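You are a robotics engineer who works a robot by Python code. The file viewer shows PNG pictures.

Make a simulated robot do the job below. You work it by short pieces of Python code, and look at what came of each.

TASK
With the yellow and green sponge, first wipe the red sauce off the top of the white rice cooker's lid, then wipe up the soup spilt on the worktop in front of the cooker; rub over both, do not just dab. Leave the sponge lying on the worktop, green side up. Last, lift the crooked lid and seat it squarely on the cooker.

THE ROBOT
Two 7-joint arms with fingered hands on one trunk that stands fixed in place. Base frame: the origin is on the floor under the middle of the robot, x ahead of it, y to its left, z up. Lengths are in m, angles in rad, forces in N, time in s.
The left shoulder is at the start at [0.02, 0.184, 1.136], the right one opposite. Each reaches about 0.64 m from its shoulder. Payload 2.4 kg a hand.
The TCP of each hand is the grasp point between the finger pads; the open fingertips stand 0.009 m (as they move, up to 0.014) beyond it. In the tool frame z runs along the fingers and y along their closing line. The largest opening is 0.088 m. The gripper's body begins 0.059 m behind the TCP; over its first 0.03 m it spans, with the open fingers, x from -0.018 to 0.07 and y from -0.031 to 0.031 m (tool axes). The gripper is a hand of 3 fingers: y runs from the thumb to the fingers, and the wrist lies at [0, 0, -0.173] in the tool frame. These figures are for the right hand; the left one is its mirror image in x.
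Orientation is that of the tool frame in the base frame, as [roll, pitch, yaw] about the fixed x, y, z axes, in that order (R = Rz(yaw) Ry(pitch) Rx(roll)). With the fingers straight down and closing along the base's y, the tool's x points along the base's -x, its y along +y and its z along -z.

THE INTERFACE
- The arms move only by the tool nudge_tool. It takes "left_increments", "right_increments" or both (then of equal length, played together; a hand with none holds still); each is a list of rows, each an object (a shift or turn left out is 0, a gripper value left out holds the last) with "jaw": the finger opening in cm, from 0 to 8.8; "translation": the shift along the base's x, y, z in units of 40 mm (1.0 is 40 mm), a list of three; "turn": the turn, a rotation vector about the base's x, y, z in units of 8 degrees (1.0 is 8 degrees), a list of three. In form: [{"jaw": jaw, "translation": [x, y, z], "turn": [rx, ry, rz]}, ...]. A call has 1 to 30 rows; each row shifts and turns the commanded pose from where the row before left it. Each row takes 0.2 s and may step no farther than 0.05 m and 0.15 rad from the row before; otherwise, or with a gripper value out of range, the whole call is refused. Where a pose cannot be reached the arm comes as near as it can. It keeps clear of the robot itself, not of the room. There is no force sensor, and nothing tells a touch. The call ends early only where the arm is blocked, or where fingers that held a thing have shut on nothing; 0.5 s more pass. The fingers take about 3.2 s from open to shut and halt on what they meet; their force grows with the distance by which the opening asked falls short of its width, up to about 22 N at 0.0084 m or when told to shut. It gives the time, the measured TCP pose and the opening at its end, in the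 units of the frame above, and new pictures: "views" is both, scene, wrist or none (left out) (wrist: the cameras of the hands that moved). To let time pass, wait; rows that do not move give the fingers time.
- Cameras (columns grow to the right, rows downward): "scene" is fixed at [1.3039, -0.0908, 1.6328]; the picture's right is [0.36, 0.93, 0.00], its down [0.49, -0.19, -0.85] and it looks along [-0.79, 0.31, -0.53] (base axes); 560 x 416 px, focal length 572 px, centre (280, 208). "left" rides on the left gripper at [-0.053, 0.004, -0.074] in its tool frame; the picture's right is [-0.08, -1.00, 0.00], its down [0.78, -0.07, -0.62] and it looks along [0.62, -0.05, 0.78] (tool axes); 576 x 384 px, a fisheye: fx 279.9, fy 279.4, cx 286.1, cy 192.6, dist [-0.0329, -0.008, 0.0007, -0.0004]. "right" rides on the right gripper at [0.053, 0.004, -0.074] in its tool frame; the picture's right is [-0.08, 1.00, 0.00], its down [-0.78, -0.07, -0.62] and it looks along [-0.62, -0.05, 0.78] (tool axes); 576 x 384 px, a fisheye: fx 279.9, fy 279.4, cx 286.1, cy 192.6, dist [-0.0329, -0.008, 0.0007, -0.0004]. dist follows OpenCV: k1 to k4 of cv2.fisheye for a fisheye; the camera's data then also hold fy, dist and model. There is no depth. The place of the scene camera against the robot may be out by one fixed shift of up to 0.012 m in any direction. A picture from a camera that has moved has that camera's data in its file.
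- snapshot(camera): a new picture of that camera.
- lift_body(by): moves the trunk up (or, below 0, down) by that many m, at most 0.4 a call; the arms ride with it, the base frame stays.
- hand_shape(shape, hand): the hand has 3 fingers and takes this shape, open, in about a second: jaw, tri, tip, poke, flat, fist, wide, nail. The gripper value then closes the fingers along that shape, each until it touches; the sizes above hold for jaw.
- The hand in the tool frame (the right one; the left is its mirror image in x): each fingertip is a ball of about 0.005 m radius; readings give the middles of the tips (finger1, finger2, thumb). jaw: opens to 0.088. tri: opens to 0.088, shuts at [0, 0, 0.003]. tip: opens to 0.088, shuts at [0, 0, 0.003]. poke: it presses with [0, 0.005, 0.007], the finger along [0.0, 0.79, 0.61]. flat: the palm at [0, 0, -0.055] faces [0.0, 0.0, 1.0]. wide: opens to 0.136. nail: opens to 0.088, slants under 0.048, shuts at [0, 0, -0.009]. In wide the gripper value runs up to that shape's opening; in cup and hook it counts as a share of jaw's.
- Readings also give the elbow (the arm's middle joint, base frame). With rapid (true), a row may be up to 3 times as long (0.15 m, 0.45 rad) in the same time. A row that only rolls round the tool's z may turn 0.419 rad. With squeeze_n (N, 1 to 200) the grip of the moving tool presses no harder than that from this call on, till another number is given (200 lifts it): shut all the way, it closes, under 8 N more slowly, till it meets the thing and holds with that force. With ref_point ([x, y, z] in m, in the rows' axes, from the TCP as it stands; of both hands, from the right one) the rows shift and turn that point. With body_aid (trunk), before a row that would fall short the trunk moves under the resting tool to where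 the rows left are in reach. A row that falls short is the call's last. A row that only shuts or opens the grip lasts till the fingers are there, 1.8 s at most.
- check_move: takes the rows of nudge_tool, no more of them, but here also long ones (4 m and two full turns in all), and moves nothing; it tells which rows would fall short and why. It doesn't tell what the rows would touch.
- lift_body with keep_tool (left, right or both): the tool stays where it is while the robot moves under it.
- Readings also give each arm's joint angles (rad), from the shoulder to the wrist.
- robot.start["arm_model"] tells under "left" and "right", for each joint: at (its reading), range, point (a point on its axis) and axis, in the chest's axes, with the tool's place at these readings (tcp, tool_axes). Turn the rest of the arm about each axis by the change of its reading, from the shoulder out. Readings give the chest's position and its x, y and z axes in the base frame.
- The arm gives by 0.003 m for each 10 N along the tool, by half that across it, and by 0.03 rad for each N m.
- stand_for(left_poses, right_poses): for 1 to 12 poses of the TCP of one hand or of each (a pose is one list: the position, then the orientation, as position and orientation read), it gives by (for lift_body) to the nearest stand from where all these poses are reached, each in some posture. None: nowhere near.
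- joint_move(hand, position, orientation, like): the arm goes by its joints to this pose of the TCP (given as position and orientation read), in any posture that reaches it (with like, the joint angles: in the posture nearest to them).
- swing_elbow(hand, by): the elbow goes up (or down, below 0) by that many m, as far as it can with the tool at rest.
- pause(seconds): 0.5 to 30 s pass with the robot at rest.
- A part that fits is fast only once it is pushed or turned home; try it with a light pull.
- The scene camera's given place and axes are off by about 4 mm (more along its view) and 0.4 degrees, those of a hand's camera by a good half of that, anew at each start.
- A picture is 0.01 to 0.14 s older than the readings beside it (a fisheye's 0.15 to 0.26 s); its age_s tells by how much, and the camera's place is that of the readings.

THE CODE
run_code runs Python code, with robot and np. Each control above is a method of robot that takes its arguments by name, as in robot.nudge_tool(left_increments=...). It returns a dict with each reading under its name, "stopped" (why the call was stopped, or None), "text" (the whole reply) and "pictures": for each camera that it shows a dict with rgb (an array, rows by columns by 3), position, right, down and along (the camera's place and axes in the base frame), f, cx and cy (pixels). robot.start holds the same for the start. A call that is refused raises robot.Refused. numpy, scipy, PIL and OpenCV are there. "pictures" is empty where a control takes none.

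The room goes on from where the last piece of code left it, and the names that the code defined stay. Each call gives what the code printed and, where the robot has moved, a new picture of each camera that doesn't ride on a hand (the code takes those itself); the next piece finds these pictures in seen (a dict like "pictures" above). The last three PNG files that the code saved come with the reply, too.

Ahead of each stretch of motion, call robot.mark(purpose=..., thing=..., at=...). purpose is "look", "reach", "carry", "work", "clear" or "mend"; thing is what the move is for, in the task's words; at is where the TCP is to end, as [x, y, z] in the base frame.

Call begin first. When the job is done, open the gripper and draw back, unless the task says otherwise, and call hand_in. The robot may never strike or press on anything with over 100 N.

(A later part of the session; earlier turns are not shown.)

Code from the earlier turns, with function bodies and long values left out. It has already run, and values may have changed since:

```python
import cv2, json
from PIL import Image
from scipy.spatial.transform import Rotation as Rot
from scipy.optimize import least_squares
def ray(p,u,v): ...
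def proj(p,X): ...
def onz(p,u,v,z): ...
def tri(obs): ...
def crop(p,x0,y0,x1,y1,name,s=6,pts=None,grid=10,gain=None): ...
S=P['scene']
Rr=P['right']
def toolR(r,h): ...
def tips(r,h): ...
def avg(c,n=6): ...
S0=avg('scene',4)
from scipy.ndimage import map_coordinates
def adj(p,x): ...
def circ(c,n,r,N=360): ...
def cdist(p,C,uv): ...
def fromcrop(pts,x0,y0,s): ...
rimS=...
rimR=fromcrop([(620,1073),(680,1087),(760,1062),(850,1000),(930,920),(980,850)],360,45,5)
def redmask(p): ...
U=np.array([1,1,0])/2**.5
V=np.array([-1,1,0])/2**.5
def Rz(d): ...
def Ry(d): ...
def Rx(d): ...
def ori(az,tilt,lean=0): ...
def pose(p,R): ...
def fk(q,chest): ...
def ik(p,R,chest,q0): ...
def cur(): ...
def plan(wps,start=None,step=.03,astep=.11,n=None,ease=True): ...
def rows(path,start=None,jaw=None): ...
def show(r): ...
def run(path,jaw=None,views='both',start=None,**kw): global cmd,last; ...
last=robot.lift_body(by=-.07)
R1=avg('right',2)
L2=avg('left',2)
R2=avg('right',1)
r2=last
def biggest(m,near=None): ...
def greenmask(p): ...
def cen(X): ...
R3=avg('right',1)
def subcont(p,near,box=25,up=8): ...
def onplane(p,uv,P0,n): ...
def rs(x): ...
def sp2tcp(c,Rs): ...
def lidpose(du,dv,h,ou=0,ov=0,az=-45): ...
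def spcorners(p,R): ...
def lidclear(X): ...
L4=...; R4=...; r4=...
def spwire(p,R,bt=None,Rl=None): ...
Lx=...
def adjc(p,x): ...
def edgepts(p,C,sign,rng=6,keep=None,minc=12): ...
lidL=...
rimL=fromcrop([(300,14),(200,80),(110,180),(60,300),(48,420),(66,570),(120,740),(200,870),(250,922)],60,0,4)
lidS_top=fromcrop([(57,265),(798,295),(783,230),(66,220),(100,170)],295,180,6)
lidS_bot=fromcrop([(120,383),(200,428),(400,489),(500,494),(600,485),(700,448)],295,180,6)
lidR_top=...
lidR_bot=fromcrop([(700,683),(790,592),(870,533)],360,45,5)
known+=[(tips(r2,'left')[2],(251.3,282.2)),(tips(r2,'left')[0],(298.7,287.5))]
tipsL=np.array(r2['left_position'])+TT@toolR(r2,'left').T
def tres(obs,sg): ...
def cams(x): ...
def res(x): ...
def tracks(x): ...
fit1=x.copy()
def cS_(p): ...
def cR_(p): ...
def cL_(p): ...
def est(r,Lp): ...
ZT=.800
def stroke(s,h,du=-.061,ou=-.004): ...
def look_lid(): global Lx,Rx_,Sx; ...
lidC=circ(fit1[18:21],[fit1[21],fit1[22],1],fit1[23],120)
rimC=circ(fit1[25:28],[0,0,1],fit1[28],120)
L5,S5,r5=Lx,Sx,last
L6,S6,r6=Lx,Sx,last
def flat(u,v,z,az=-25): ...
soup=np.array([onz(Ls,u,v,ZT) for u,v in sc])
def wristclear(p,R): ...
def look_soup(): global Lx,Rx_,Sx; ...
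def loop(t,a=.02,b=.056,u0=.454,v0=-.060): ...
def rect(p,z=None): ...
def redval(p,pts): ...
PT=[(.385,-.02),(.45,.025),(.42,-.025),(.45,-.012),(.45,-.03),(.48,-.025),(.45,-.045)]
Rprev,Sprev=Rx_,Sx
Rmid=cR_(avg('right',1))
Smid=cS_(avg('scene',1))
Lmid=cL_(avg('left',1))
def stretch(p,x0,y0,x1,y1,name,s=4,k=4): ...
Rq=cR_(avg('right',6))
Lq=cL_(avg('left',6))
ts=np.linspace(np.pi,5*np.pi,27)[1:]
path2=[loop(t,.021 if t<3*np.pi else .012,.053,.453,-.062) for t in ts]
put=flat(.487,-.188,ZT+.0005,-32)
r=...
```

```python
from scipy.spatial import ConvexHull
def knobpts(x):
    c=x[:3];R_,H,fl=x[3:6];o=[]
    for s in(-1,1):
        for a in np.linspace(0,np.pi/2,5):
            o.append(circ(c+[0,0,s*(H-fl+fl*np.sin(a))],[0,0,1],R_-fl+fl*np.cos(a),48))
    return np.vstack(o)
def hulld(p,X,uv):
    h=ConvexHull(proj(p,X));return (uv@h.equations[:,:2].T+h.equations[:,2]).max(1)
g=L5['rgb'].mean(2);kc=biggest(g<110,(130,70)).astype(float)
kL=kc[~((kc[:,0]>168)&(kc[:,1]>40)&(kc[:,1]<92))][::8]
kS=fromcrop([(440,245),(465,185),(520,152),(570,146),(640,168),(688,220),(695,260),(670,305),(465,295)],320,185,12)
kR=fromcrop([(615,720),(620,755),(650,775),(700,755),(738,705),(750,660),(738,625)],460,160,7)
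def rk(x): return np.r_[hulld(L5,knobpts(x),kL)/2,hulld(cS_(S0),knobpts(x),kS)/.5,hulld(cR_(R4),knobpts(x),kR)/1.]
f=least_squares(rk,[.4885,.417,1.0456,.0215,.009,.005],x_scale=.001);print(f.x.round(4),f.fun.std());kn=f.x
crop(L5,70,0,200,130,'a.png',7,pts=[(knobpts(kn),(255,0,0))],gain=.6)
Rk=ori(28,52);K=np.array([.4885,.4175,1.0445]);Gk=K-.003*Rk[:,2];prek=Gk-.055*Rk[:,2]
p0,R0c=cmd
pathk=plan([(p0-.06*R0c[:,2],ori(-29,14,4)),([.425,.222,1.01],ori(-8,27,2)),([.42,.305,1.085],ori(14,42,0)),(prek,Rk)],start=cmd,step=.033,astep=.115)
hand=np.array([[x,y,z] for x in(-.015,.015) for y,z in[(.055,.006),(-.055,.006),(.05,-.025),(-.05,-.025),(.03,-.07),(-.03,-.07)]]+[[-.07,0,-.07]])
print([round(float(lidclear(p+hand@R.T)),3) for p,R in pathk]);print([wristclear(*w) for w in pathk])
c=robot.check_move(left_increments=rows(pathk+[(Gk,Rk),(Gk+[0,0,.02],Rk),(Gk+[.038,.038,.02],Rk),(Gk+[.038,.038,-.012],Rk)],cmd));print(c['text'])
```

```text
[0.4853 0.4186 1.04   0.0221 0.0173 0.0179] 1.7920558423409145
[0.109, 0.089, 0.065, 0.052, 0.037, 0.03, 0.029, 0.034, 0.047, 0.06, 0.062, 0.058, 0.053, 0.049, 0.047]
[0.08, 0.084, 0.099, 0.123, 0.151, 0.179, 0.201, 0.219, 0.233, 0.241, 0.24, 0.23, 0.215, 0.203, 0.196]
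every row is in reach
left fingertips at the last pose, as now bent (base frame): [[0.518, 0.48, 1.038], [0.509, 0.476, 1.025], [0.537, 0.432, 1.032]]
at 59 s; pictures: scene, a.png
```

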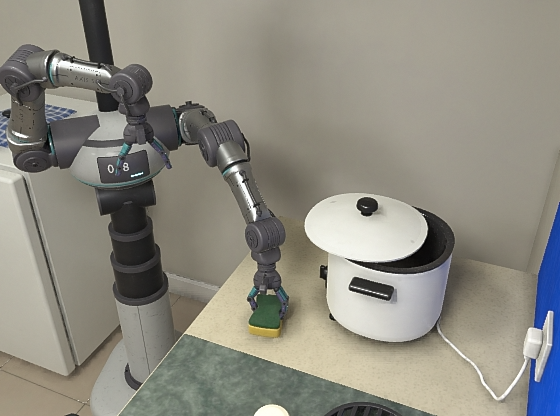

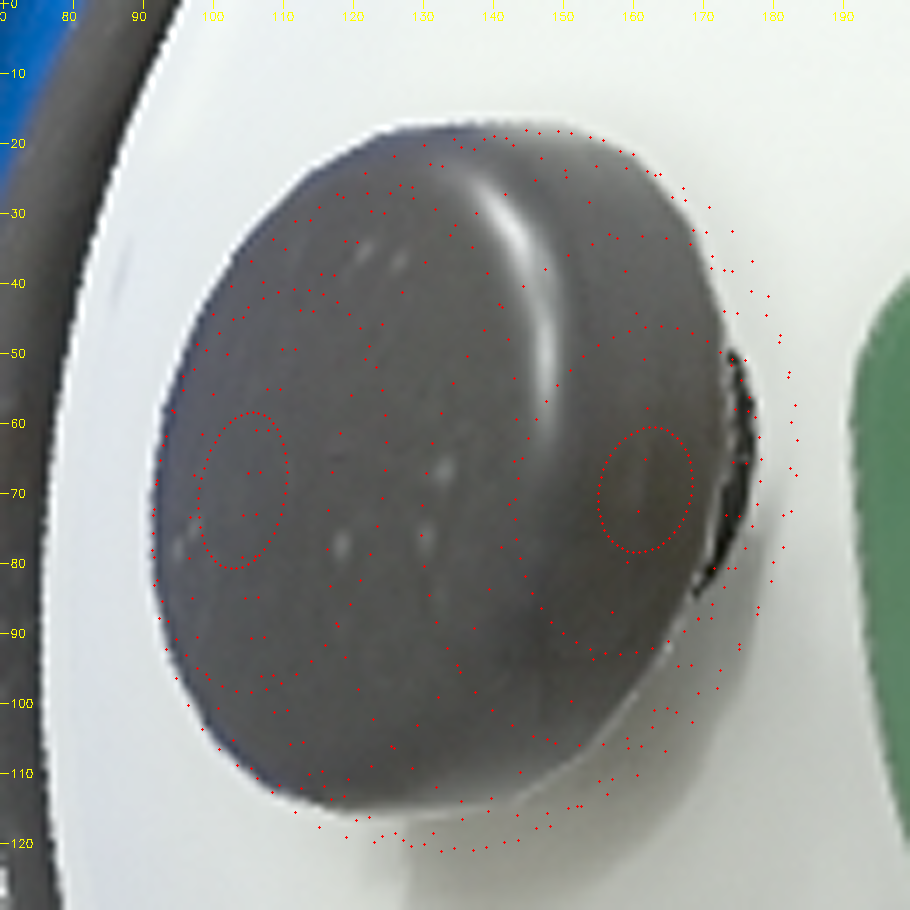

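```python
robot.mark(purpose='clear',thing='sponge',at=[float(v) for v in cmd[0]])
r=run([cmd],start=cmd,jaw=8.2,views='none')
if r['left_opening']>.072:
    robot.mark(purpose='reach',thing='knob of the crooked lid',at=[float(v) for v in Gk])
    n=len(pathk)
    r=run(pathk,start=cmd,jaw=[None]*6+[7.0]*(n-6),views='none')
look_lid();L8,S8,R8,r8=Lx,Sx,Rx_,last
```

```text
stopped None
time_s 60.4
left_position [0.4767, 0.2111, 0.8236]
left_orientation [3.07, 0.213, 2.572]
left_opening 0.0818
left_fingertips [[-0.0087, 0.0457, 0.0032], [0.008, 0.0475, 0.0028], [0.0, -0.0482, 0.0027]]
left_joint angles [1.887, 0.019, -0.147, 1.03, 0.323, -0.667, 0.724]
left_elbow [0.2534, 0.1916, 1.1153]
chest position [0.0006, 0.0006, 1.0649]
err mm [-1.4 -0.9 -0.4] deg [-0.11 -0.27  0.01]
stopped None
time_s 63.9
left_position [0.4468, 0.3952, 1.0793]
left_orientation [3.133, 0.908, -2.659]
left_opening 0.0698
left_fingertips [[-0.0075, 0.0404, 0.004], [0.0086, 0.0407, 0.004], [-0.0005, -0.0415, 0.0028]]
left_joint angles [2.656, 0.087, -0.525, 1.59, 0.592, -0.202, 1.107]
left_elbow [0.1524, 0.2207, 1.264]
chest position [0.0005, 0.0006, 1.0649]
err mm [-1.3 -0.8 -0.9] deg [0.28 0.12 0.04]
at 64 s; pictures: scene, a.png, b.png, c.png
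```

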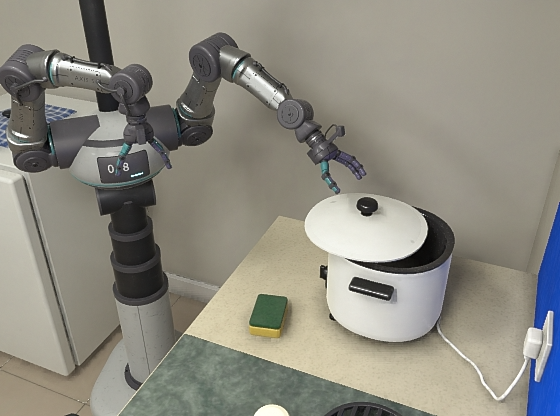

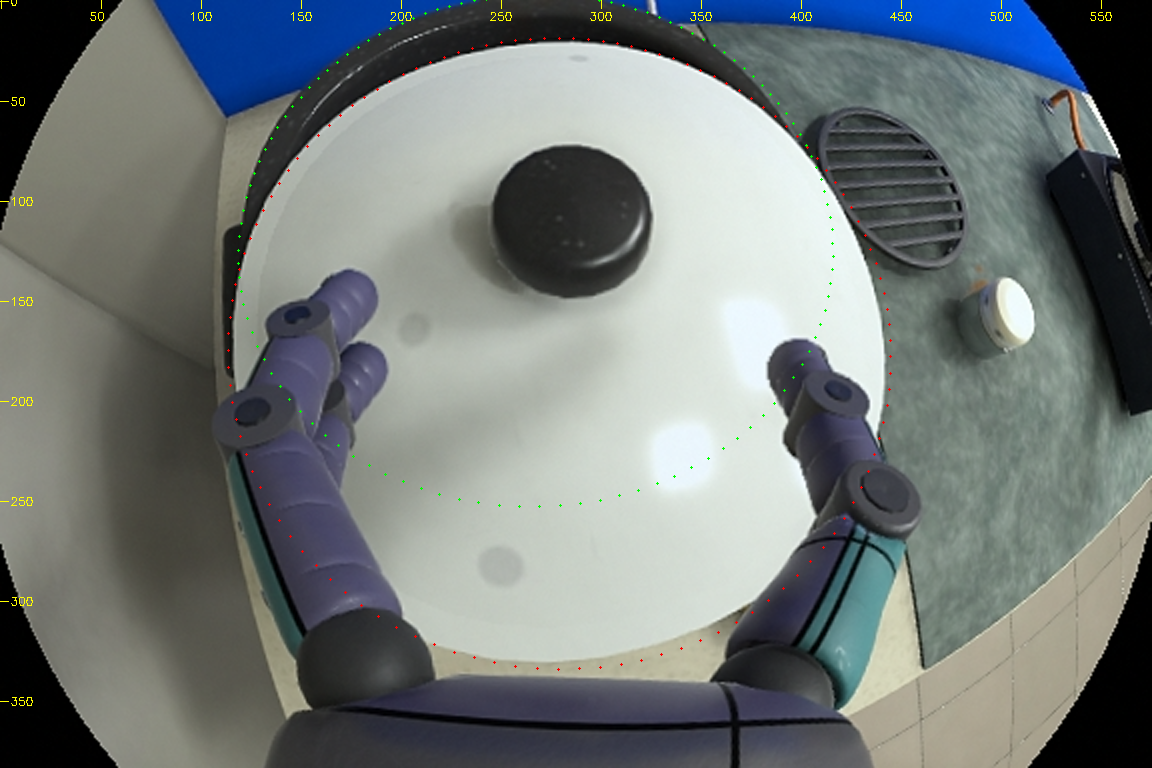

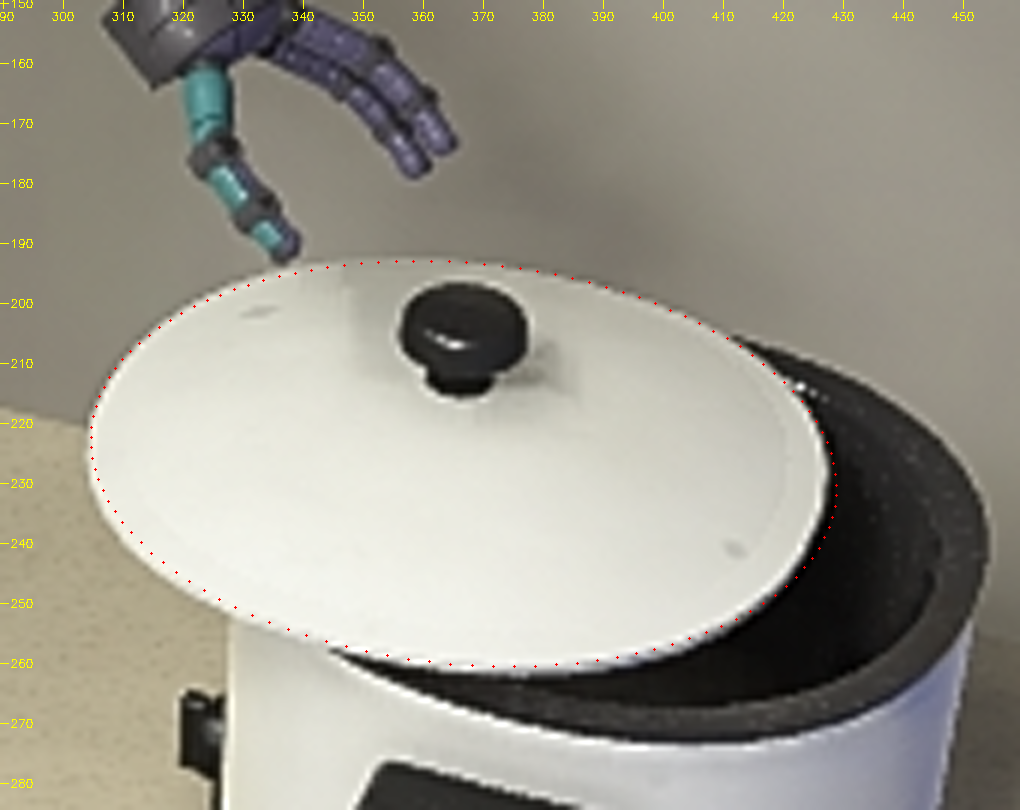

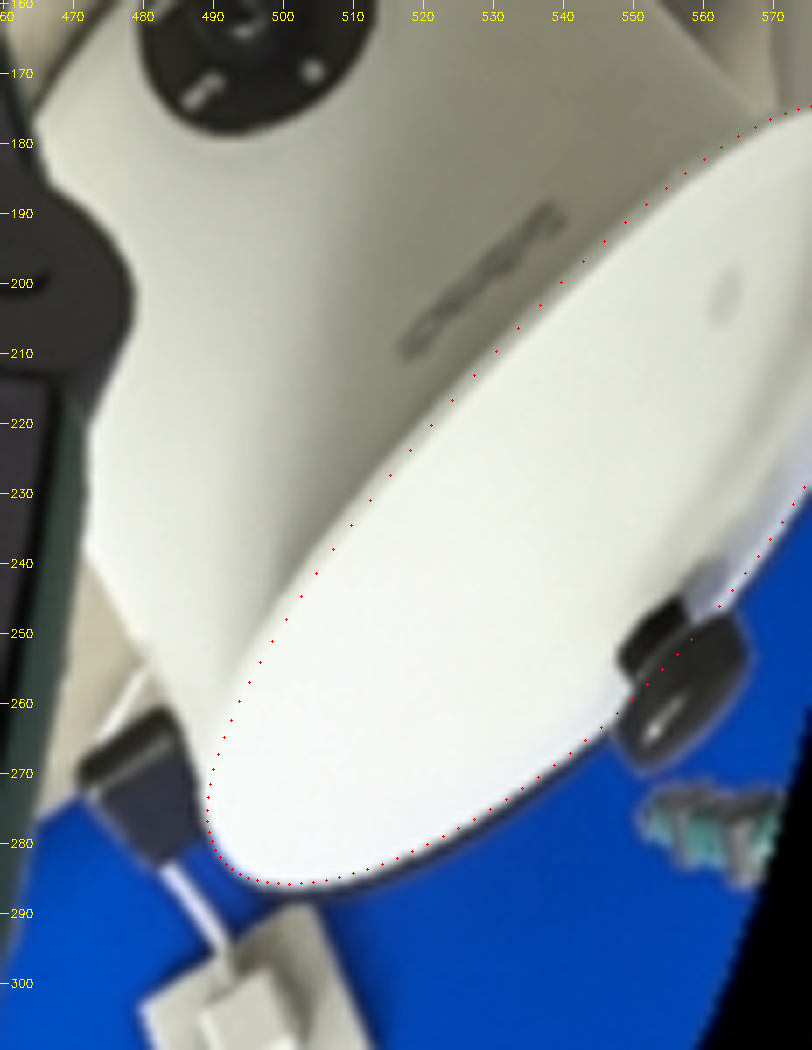

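```python
def rawL(Lp,r,adjusted=True):
    q=adjc(Lp,-fit1[12:18]) if adjusted else dict(Lp)
    a,b,c=est(r,q);q['position']=np.array(q['position'])+((a+b+2*c)/4-b);return q
LV=[rawL(L4,r4,False),rawL(L5,r5),rawL(L6,r6),rawL(L8,r8)]
for Lp,r_ in[(L5,r5),(L6,r6),(L8,r8)]:
    a,b,c=est(r_,adjc(Lp,-fit1[12:18]));print(a,((b-a)*1000).round(1),((c-a)*1000).round(1))
def chan(p,c):
    q=dict(p);q['rgb']=np.dstack([p['rgb'].max(2)]*3);return q
lidE=[lidL,
 edgepts(L5,lidC,-1,keep=lambda a:(a[0]<125 and a[1]<210) or (a[0]>400 and 50<a[1]<135),rng=7)[::3],
 edgepts(L6,lidC,-1,keep=lambda a:(a[0]<140 and a[1]<210) or (a[0]>290 and a[1]<25) or (a[0]>400 and 130<a[1]<200),rng=16)[::3],
 edgepts(L8,lidC,-1,keep=lambda a:(a[1]<185) or (a[0]>430 and a[1]<205),rng=7)[::3]]
lidE[3]=np.r_[lidE[3],[[238,326.5],[272,330.5],[305,328],[340,318.5]]]
rimE=[rimL,
 edgepts(chan(L5,0),rimC,1,keep=lambda a:(a[0]<100 and 25<a[1]<205),rng=6)[::3],
 edgepts(chan(L6,0),rimC,1,keep=lambda a:(a[0]<100 and 25<a[1]<220),rng=6)[::3],
 edgepts(chan(L8,0),rimC,1,keep=lambda a:(a[0]<215 and a[1]<108) or (355<a[0]<392 and a[1]<70),rng=5)[::2]]
g=L5['rgb'].max(2);kc=biggest(g<70,(130,70)).astype(float)
kL5=fromcrop([(152,500),(175,370),(240,250),(330,160),(460,123),(600,140),(680,210),(718,320),(640,690),(550,780),(390,815),(260,785),(180,680)],70,0,7)
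kL8=np.array([(492,215),(503,178),(535,153),(572,145),(612,155),(642,183),(653,220),(642,262),(612,288),(572,297),(535,287),(505,259)])/2-.5
crop(L8,230,60,340,160,'a.png',8,gain=.6)
im=cv2.resize(L8['rgb'],None,fx=2,fy=2,interpolation=cv2.INTER_CUBIC)
for E,col in[(lidE[3],(255,0,0)),(rimE[3],(0,255,0)),(kL8,(255,255,0))]:
    for u,v in E:cv2.circle(im,(int(u*2+1),int(v*2+1)),1,col,-1)
Image.fromarray(im).save('b.png')
t8=np.mean([est(r8,adjc(L8,-fit1[12:18]))[i] for i in(0,1,2,2)],0)+np.array([[-.008,.0405,.004],[.008,.0405,.004],[0,-.0415,.003]])@toolR(r8,'left').T
known2=known+[(t8[2],(336.8,190.8)),(t8[0],(363.3,172.8)),(t8[1],(358.6,176.8))]
print(proj(S8,t8))
def res2(x):
    s=adj(S,x[:6]);rr=adj(Rr,x[6:12]);r4_=adj(R4,x[6:12]);o=[]
    o+=list(x[:3]/.007)+list(x[3:6]/.005)+list(x[6:9]/.0025)+list(x[9:12]/.004)+list(x[12:15]/.002)+list(x[15:18]/.004)
    for X,uv in known2:o+=list((proj(s,X)[0]-uv)/.5)
    o+=list(((proj(adjc(rawL(L2,r2,False),x[12:18]),tipsL)-[[151,148],[159.5,182.5],[418.5,185.5]])/3).ravel())
    C=circ(x[18:21],[0,0,1],x[21],120);Cb=C-[0,0,x[22]];D=circ(x[23:26],[0,0,1],x[26],120)
    Kp=knobpts(np.r_[x[18:20],x[28:32]])
    o+=list(cdist(s,C,lidS_top)/.6)+list(cdist(s,Cb,lidS_bot)/.6)+list(cdist(rr,C,lidR_top)/1)+list(cdist(rr,Cb,lidR_bot)/1)
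    o+=list(cdist(s,D,rimS[:6])/.6)+list(cdist(s,D-[0,0,x[27]],rimS[6:])/.6)+list(cdist(rr,D,rimR)/1.2)+[(x[22]-.003)/.002,(x[27]-.001)/.002,(x[31]-.005)/.002]
    o+=list(hulld(s,Kp,kS)/.5)+list(hulld(r4_,Kp,kR)/1.5)
    ls=[]
    for i,Lp in enumerate(LV):
        d=x[32+3*i:35+3*i];l=adj(adjc(Lp,x[12:18]),np.r_[d,0,0,0]);o+=list(d/.0008);ls.append(l)
        o+=list(cdist(l,C,lidE[i]))+list(cdist(l,D,rimE[i]))
    o+=list(hulld(ls[1],Kp,kL5)/1.5)+list(hulld(ls[3],Kp,kL8)/1.5)
    o+=list(tres([(s,332.7,201.3),(rr,537.8,171.5),(ls[3],250,282.5)],1.)[1])+list(tres([(s,411.8,241),(ls[0],96,119.5),(ls[3],289,28.7)],1.)[1])
    return np.array(o)
x0=np.r_[fit1[:18],fit1[18:21],fit1[23:25],fit1[25:30],1.0445,.0215,.009,.005,np.zeros(12)]
f=least_squares(res2,x0,x_scale=.01,loss='soft_l1',f_scale=1.5,max_nfev=25);x=f.x;fit2=x.copy()
print(x[:18].round(4));print('lid',x[18:23].round(4),'rim',x[23:28].round(4),'knob',x[28:32].round(4),x[32:].round(4),f.cost,len(f.fun),np.abs(f.fun).max())
print(np.sqrt(np.diag(np.linalg.inv(f.jac.T@f.jac))).round(4)[18:32]);print('offset',x[23:26]-x[18:21])
```

```text
[0.4111 0.3951 1.0371] [0.6 2.9 0.7] [0.3 1.7 0.2]
[0.4692 0.3384 1.0359] [0.1 0.2 2.7] [0.2 0.3 0.4]
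[0.4468 0.3952 1.0793] [-1.7  1.5 -0.4] [-0.5  0.8  0.3]
[[363.21347065 173.52516795]
 [358.68499799 177.47057906]
 [336.83013115 190.97462029]]
[ 0.0102  0.0013  0.0001 -0.0027 -0.0001 -0.0045  0.0015  0.0017 -0.001  -0.      0.0001 -0.0003 -0.0005  0.0003 -0.0037 -0.0032  0.002  -0.0033]
lid [0.4884 0.4182 0.9998 0.122  0.0034] rim [0.5251 0.4564 0.9896 0.123  0.0032] knob [1.0431 0.021  0.0091 0.0063] [-0.0013 -0.0013 -0.0012  0.0009 -0.0007  0.0003  0.0001  0.0018  0.0008 -0.001  -0.001  -0.0001] 82.76089883676639 270 8.008017146234021
[0.0007 0.0006 0.0009 0.0005 0.001  0.001  0.0009 0.001  0.0008 0.0013 0.0008 0.0003 0.0012 0.0019]
offset [ 0.03674244  0.03817668 -0.01020477]
at 64 s; pictures: a.png, b.png
```

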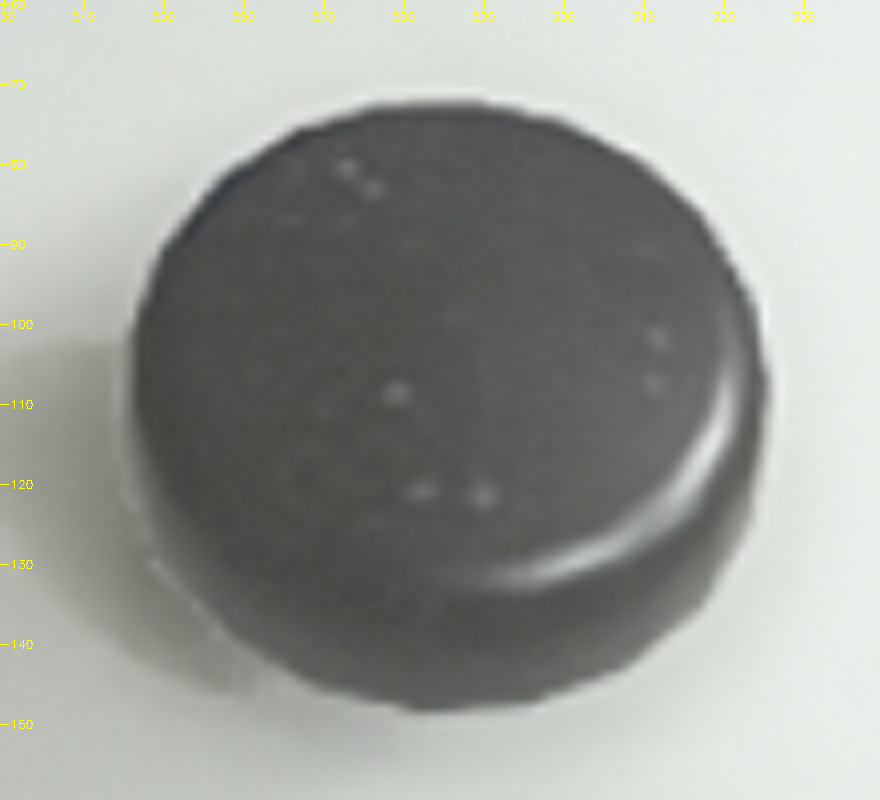

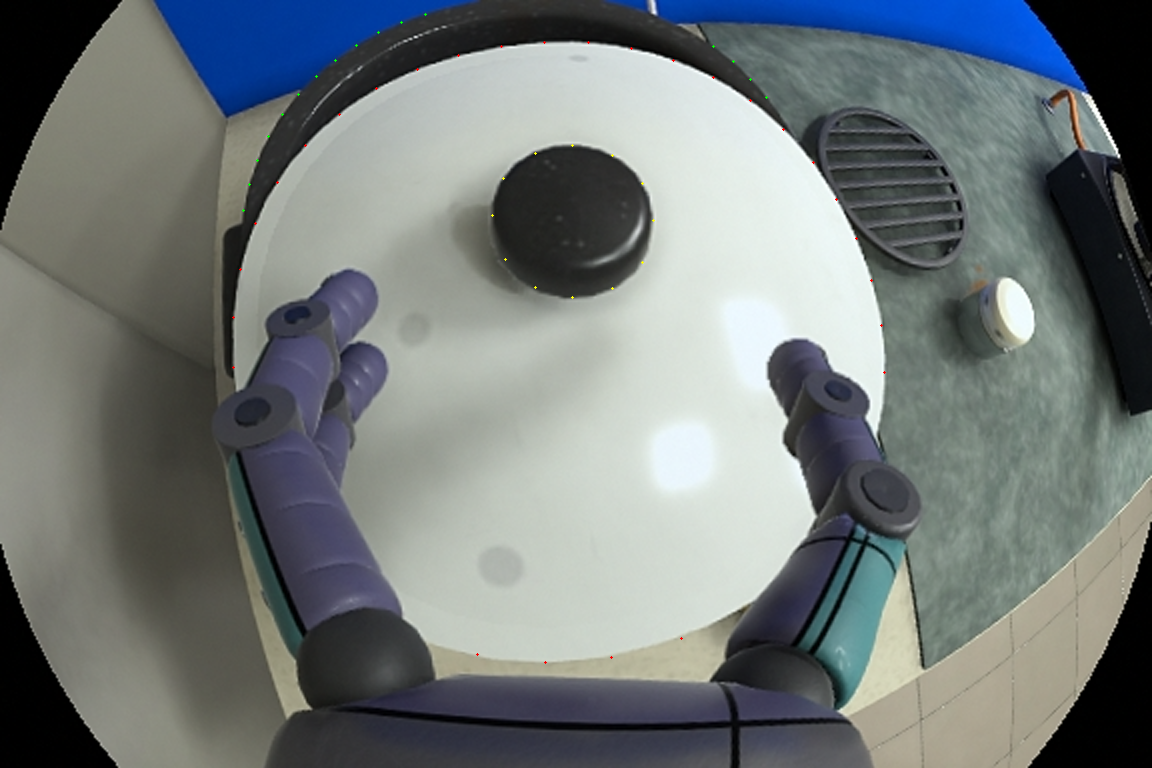

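```python
def cS_(p):return adj(p,fit2[:6])
def cR_(p):return adj(p,fit2[6:12])
def cL_(p):return adjc(rawL(p,last,False),fit2[12:18])
lidC=circ(fit2[18:21],[0,0,1],fit2[21],120);rimC=circ(fit2[23:26],[0,0,1],fit2[26],120)
K=np.array([.4884,.4182,1.0428]);Gk=K-.0032*Rk[:,2]+[.002,.0005,.0005]
path=plan([(Gk,Rk)],start=cmd,step=.016);n=len(path)
robot.mark(purpose='reach',thing='knob of the crooked lid',at=[float(v) for v in Gk])
r=run(path+[(Gk,Rk)],start=cmd,jaw=[6.0]*n+[3.0],views='none',squeeze_n=20)
look_lid();L9,S9,R9,r9=Lx,Sx,Rx_,last
```

```text
stopped None
time_s 67.0
left_position [0.4873, 0.4166, 1.0438]
left_orientation [3.141, 0.907, -2.653]
left_opening 0.0355
left_fingertips [[-0.0083, 0.0221, 0.0035], [0.0075, 0.021, 0.0037], [-0.0003, -0.0253, 0.0019]]
left_joint angles [2.426, 0.182, -0.501, 1.33, 0.607, -0.222, 1.126]
left_elbow [0.1893, 0.241, 1.2252]
chest position [0.0008, 0.0008, 1.0649]
err mm [-0.9 -0.9 -1.5] deg [0.   0.04 0.02]
at 67 s; pictures: scene, a.png, b.png, c.png
```

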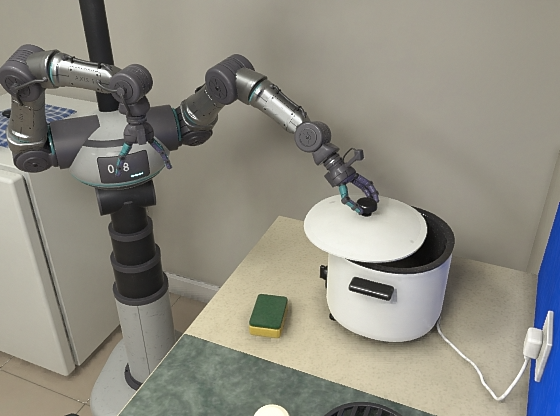

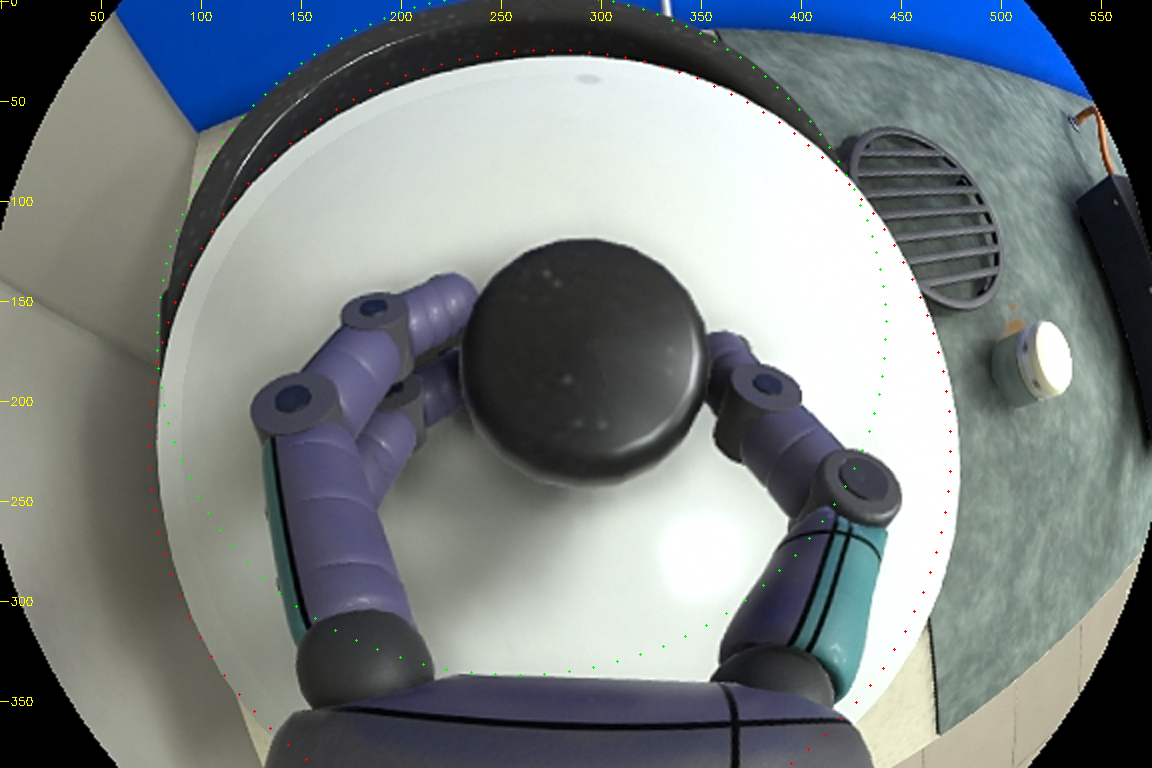

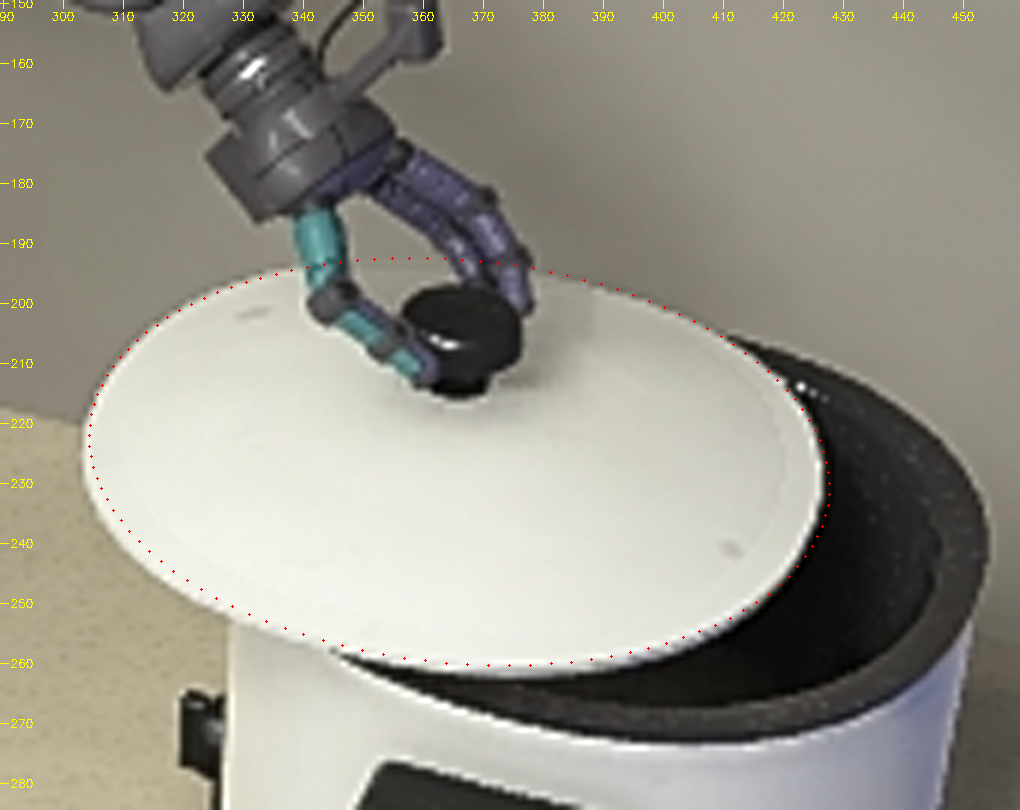

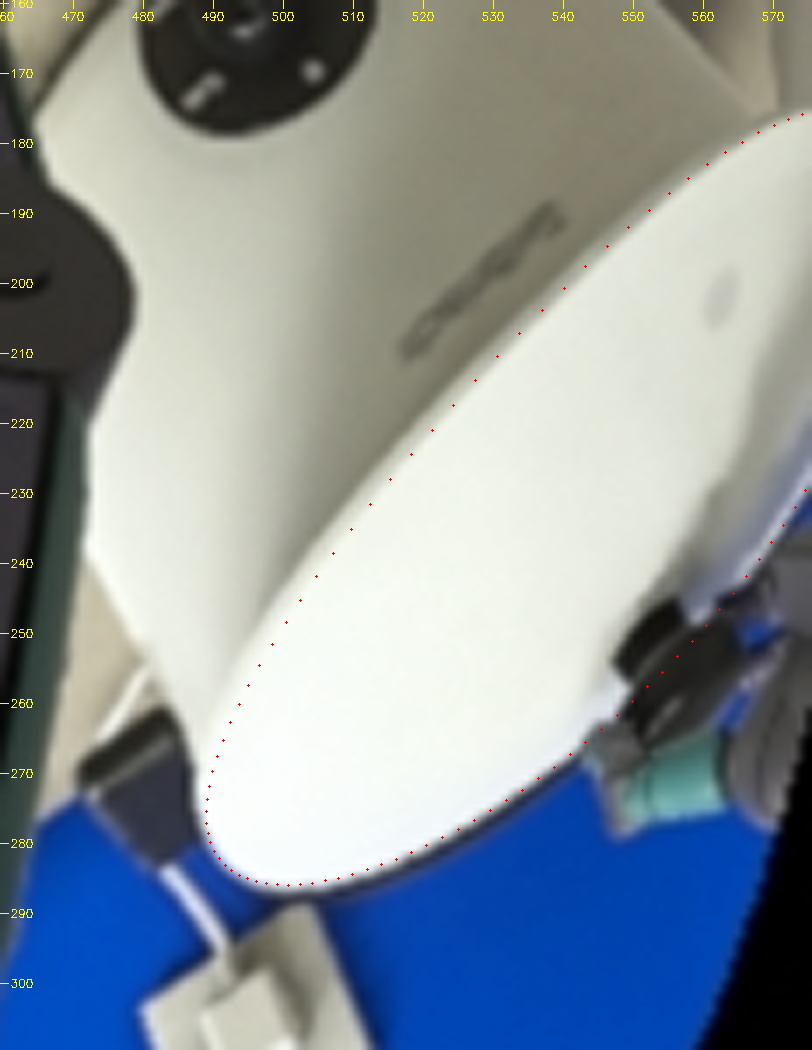

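```python
def fitlid(Lp,Sp,Rp,c0,n0=(0,0),it=3):
    x=np.r_[c0,n0]
    for k in range(it):
        C=circ(x[:3],[x[3],x[4],1],fit2[21],120);Cb=C-[0,0,fit2[22]]
        eL=edgepts(Lp,C,-1,rng=12 if k==0 else 5,keep=lambda a:a[1]<300 or (a[0]>440 and a[1]<320),minc=8)
        qs=proj(Sp,C);cs=qs.mean(0)
        eSb=edgepts(Sp,Cb,-1,rng=3,keep=lambda a:a[1]>cs[1]+24,minc=40)
        eSt=edgepts(Sp,C,-1,rng=3,keep=lambda a:abs(a[0]-cs[0])>52 and a[1]<cs[1]+8,minc=20)
        def rr(x):
            C=circ(x[:3],[x[3],x[4],1],fit2[21],120)
            return np.r_[cdist(Lp,C,eL),cdist(Sp,C,eSt)/.5,cdist(Sp,C-[0,0,fit2[22]],eSb)/.5]
        f=least_squares(rr,x,x_scale=.01,loss='soft_l1');x=f.x
    def rl(x): return cdist(Lp,circ(x[:3],[x[3],x[4],1],fit2[21],120),eL)
    g=least_squares(rl,x,x_scale=.01,loss='soft_l1')
    print('lid',x.round(4),len(eL),len(eSt),len(eSb),f.fun.std().round(2),'left only',g.x.round(4),g.fun.std().round(2));return x
x9=fitlid(L9,S9,R9,fit2[18:21])
e=edgepts(chan(L9,0),rimC,1,keep=lambda a:(a[0]<185 and a[1]<140) or (365<a[0]<412 and a[1]<70),rng=5)
g=least_squares(lambda x:cdist(L9,circ([x[0],x[1],fit2[25]],[0,0,1],fit2[26],120),e),fit2[23:25],x_scale=.01,loss='soft_l1');print('rim',g.x,g.fun.std())
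upk=Gk+[0,0,.03]
robot.mark(purpose='carry',thing='lid onto the cooker',at=[float(v) for v in Gk+[.036,.04,-.008]])
r=run(plan([(upk,Rk)],start=cmd,n=5),start=cmd,views='none')
look_lid();L10,S10,R10,r10=Lx,Sx,Rx_,last
x10=fitlid(L10,S10,R10,x9[:3]+[0,0,.03])
```

```text
lid [0.489  0.4159 1.0001 0.0014 0.0101] 82 29 29 1.46 left only [ 0.4935  0.4096  1.0013  0.0529 -0.0367] 1.23
rim [0.52649074 0.45443229] 0.5916979291137265
stopped None
time_s 68.7
left_position [0.487, 0.416, 1.0751]
left_orientation [3.136, 0.906, -2.657]
left_opening 0.0355
left_fingertips [[-0.0083, 0.0221, 0.0035], [0.0075, 0.021, 0.0037], [-0.0004, -0.0258, 0.002]]
left_joint angles [2.449, 0.136, -0.572, 1.264, 0.6, -0.344, 1.178]
left_elbow [0.186, 0.2277, 1.233]
chest position [0.0009, 0.0008, 1.0649]
err mm [-1.2 -1.5 -0.2] deg [0.13 0.17 0.02]
lid [ 0.4884  0.4161  1.0313  0.0227 -0.0022] 81 31 33 1.5 left only [ 0.4933  0.4101  1.0325  0.0786 -0.0449] 1.19
at 70 s; pictures: scene, a.png, b.png, c.png
```

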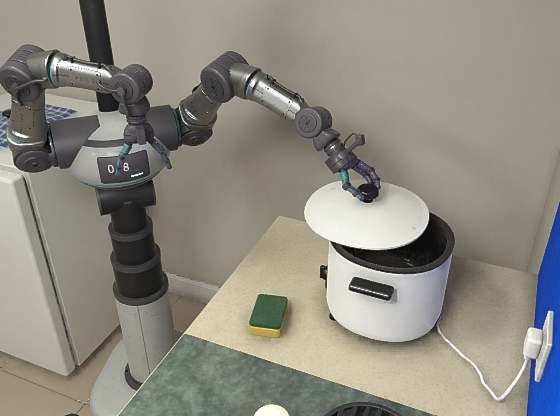

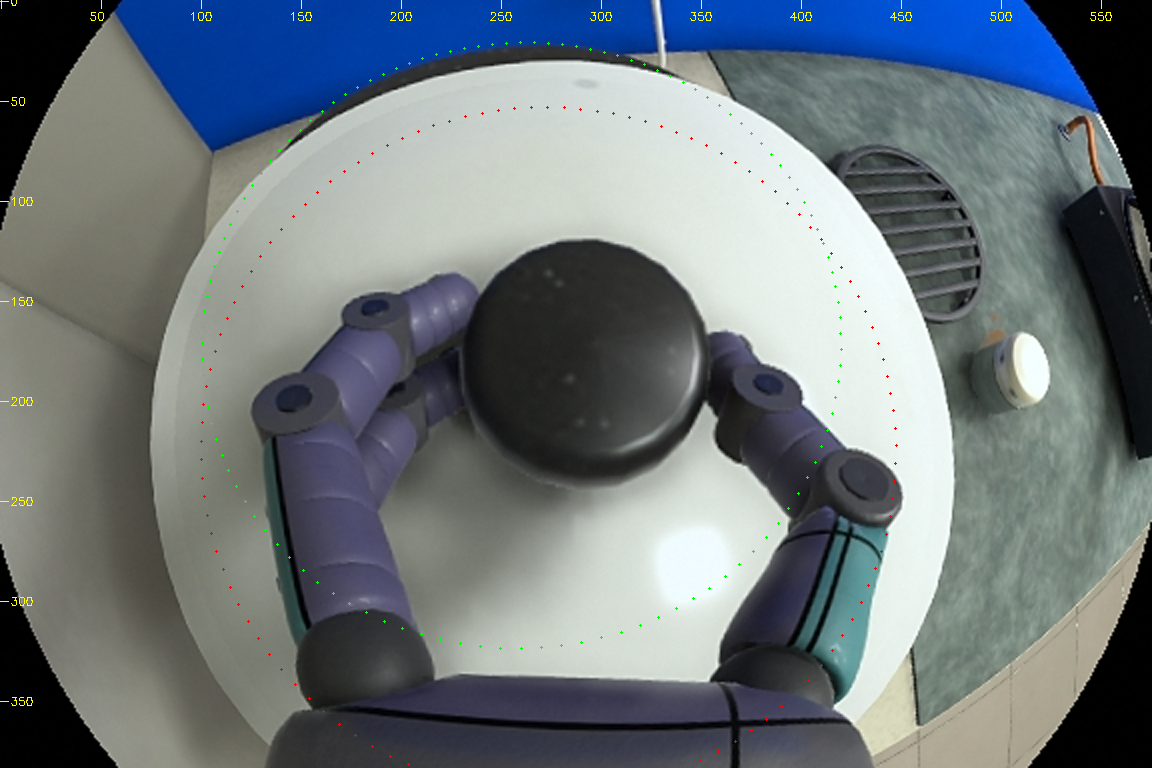

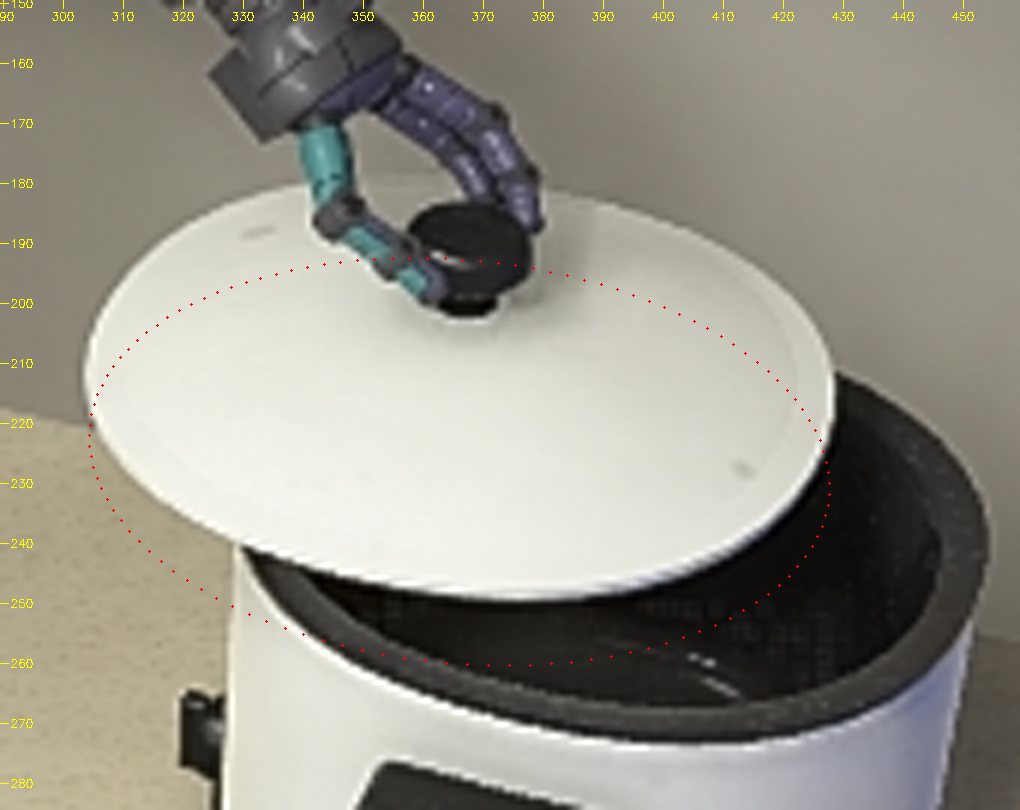

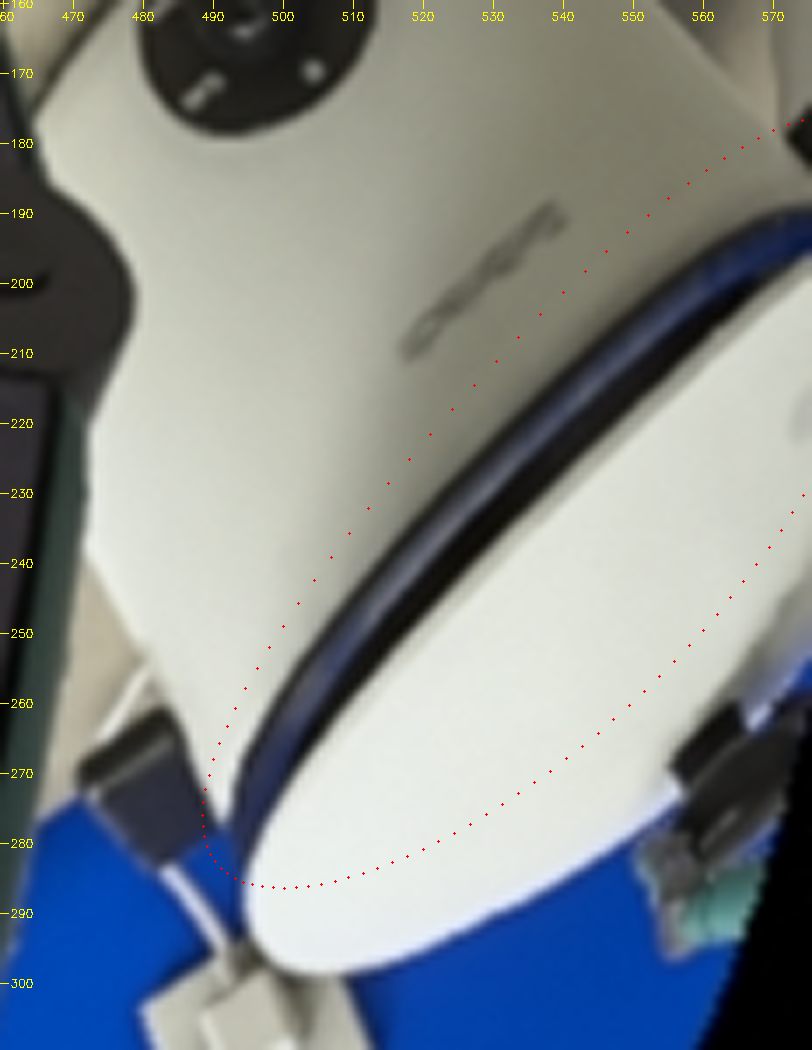

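```python
Db=rimC-[0,0,fit2[27]]
R10m=dict(cR_(R4));R10m['rgb']=R10['rgb']
for k in['position','right','down','along']:R10m[k]=np.mean([np.array(p[k]) for p in(cR_(R1),cR_(R2),cR_(R3),cR_(R4),R8,R9,R10)],0)
eR=fromcrop([(233,800),(262,700),(340,590),(450,470),(580,345),(700,250),(790,209)],460,160,7)
eSb=edgepts(S10,Db,1,rng=3,keep=lambda a:a[1]>243 and a[0]<447,minc=40)
eSt=edgepts(S10,rimC,1,rng=3,keep=lambda a:a[1]<246 and a[0]>432,minc=15)
def rr(x):
    D=circ(x[:3],[0,0,1],x[3],120);Db=D-[0,0,x[4]]
    return np.r_[cdist(S10,Db,eSb[::2])/.5,cdist(S10,D,eSt[::2])/.5,cdist(R10m,Db,eR)/.8,cdist(cR_(Rr),D,rimR)/1.2,cdist(L9,D,e[::3])/1.5]
g=least_squares(rr,fit2[23:28],x_scale=.01,loss='soft_l1');print(g.x.round(4),g.fun.round(1))
```

```text
[0.5254 0.4549 0.99   0.1232 0.0032] [ 0.8  1.5  0.6 -0.1 -1.   0.9  1.   0.4  0.3 -0.  -0.3 -1.3 -1.8 -1.7 -1.3 -1.  -0.1 -0.2  0.2  0.5  0.8 -1.9 -0.5  0.1  0.3  0.7  1.3  1.4  1.4
  0.9  0.9 -0.6  2.1  1.8  0.6 -0.1 -0.4 -0.9 -0.9 -0.2 -0.3 -0.8 -0.7 -0.4 -1.2 -0.7 -0.4 -0.3 -0.2 -0.7 -1.  -1.8  0.1  0.4]
at 70 s; pictures: none, as the robot has not moved
```

```python
CC=np.array([.5254,.4552,.99])
n=np.array([.020,-.008,1]);M=Rot.from_rotvec(np.cross(n/np.linalg.norm(n),[0,0,1])).as_matrix()
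Rk2=M@Rk;offk=M@(upk-x10[:3])
def lidat(z,dx=0,dy=0): return (np.array([CC[0]+dx,CC[1]+dy,z])+offk,Rk2)
path=plan([lidat(1.027,-.006,-.006),lidat(1.0045)],start=cmd,step=.012)
robot.mark(purpose='carry',thing='lid onto the cooker',at=[float(v) for v in lidat(.992)[0]])
r=run(path,start=cmd,views='none')
lidC=circ([CC[0],CC[1],1.0045],[0,0,1],fit2[21],120);rimC=circ(CC,[0,0,1],.1232,120)
look_lid();L11,S11,R11,r11=Lx,Sx,Rx_,last
x11=fitlid(L11,S11,R11,[CC[0],CC[1],1.0045])
```

```text
stopped None
time_s 72.3
left_position [0.5224, 0.4569, 1.0487]
left_orientation [-3.121, 0.92, -2.638]
left_opening 0.0355
left_fingertips [[-0.0083, 0.0221, 0.0035], [0.0075, 0.021, 0.0037], [-0.0004, -0.0258, 0.002]]
left_joint angles [2.182, 0.295, -0.576, 0.841, 0.607, -0.459, 1.229]
left_elbow [0.2175, 0.2674, 1.1757]
chest position [0.0009, 0.0009, 1.0649]
err mm [-1.9 -0.1  0.2] deg [ 0.16  0.18 -0.08]
lid [0.5234 0.456  1.0043 0.013  0.0056] 81 31 33 1.48 left only [ 0.5284  0.4499  1.0058  0.0701 -0.0375] 1.27
at 72 s; pictures: scene, a.png, b.png, c.png
```

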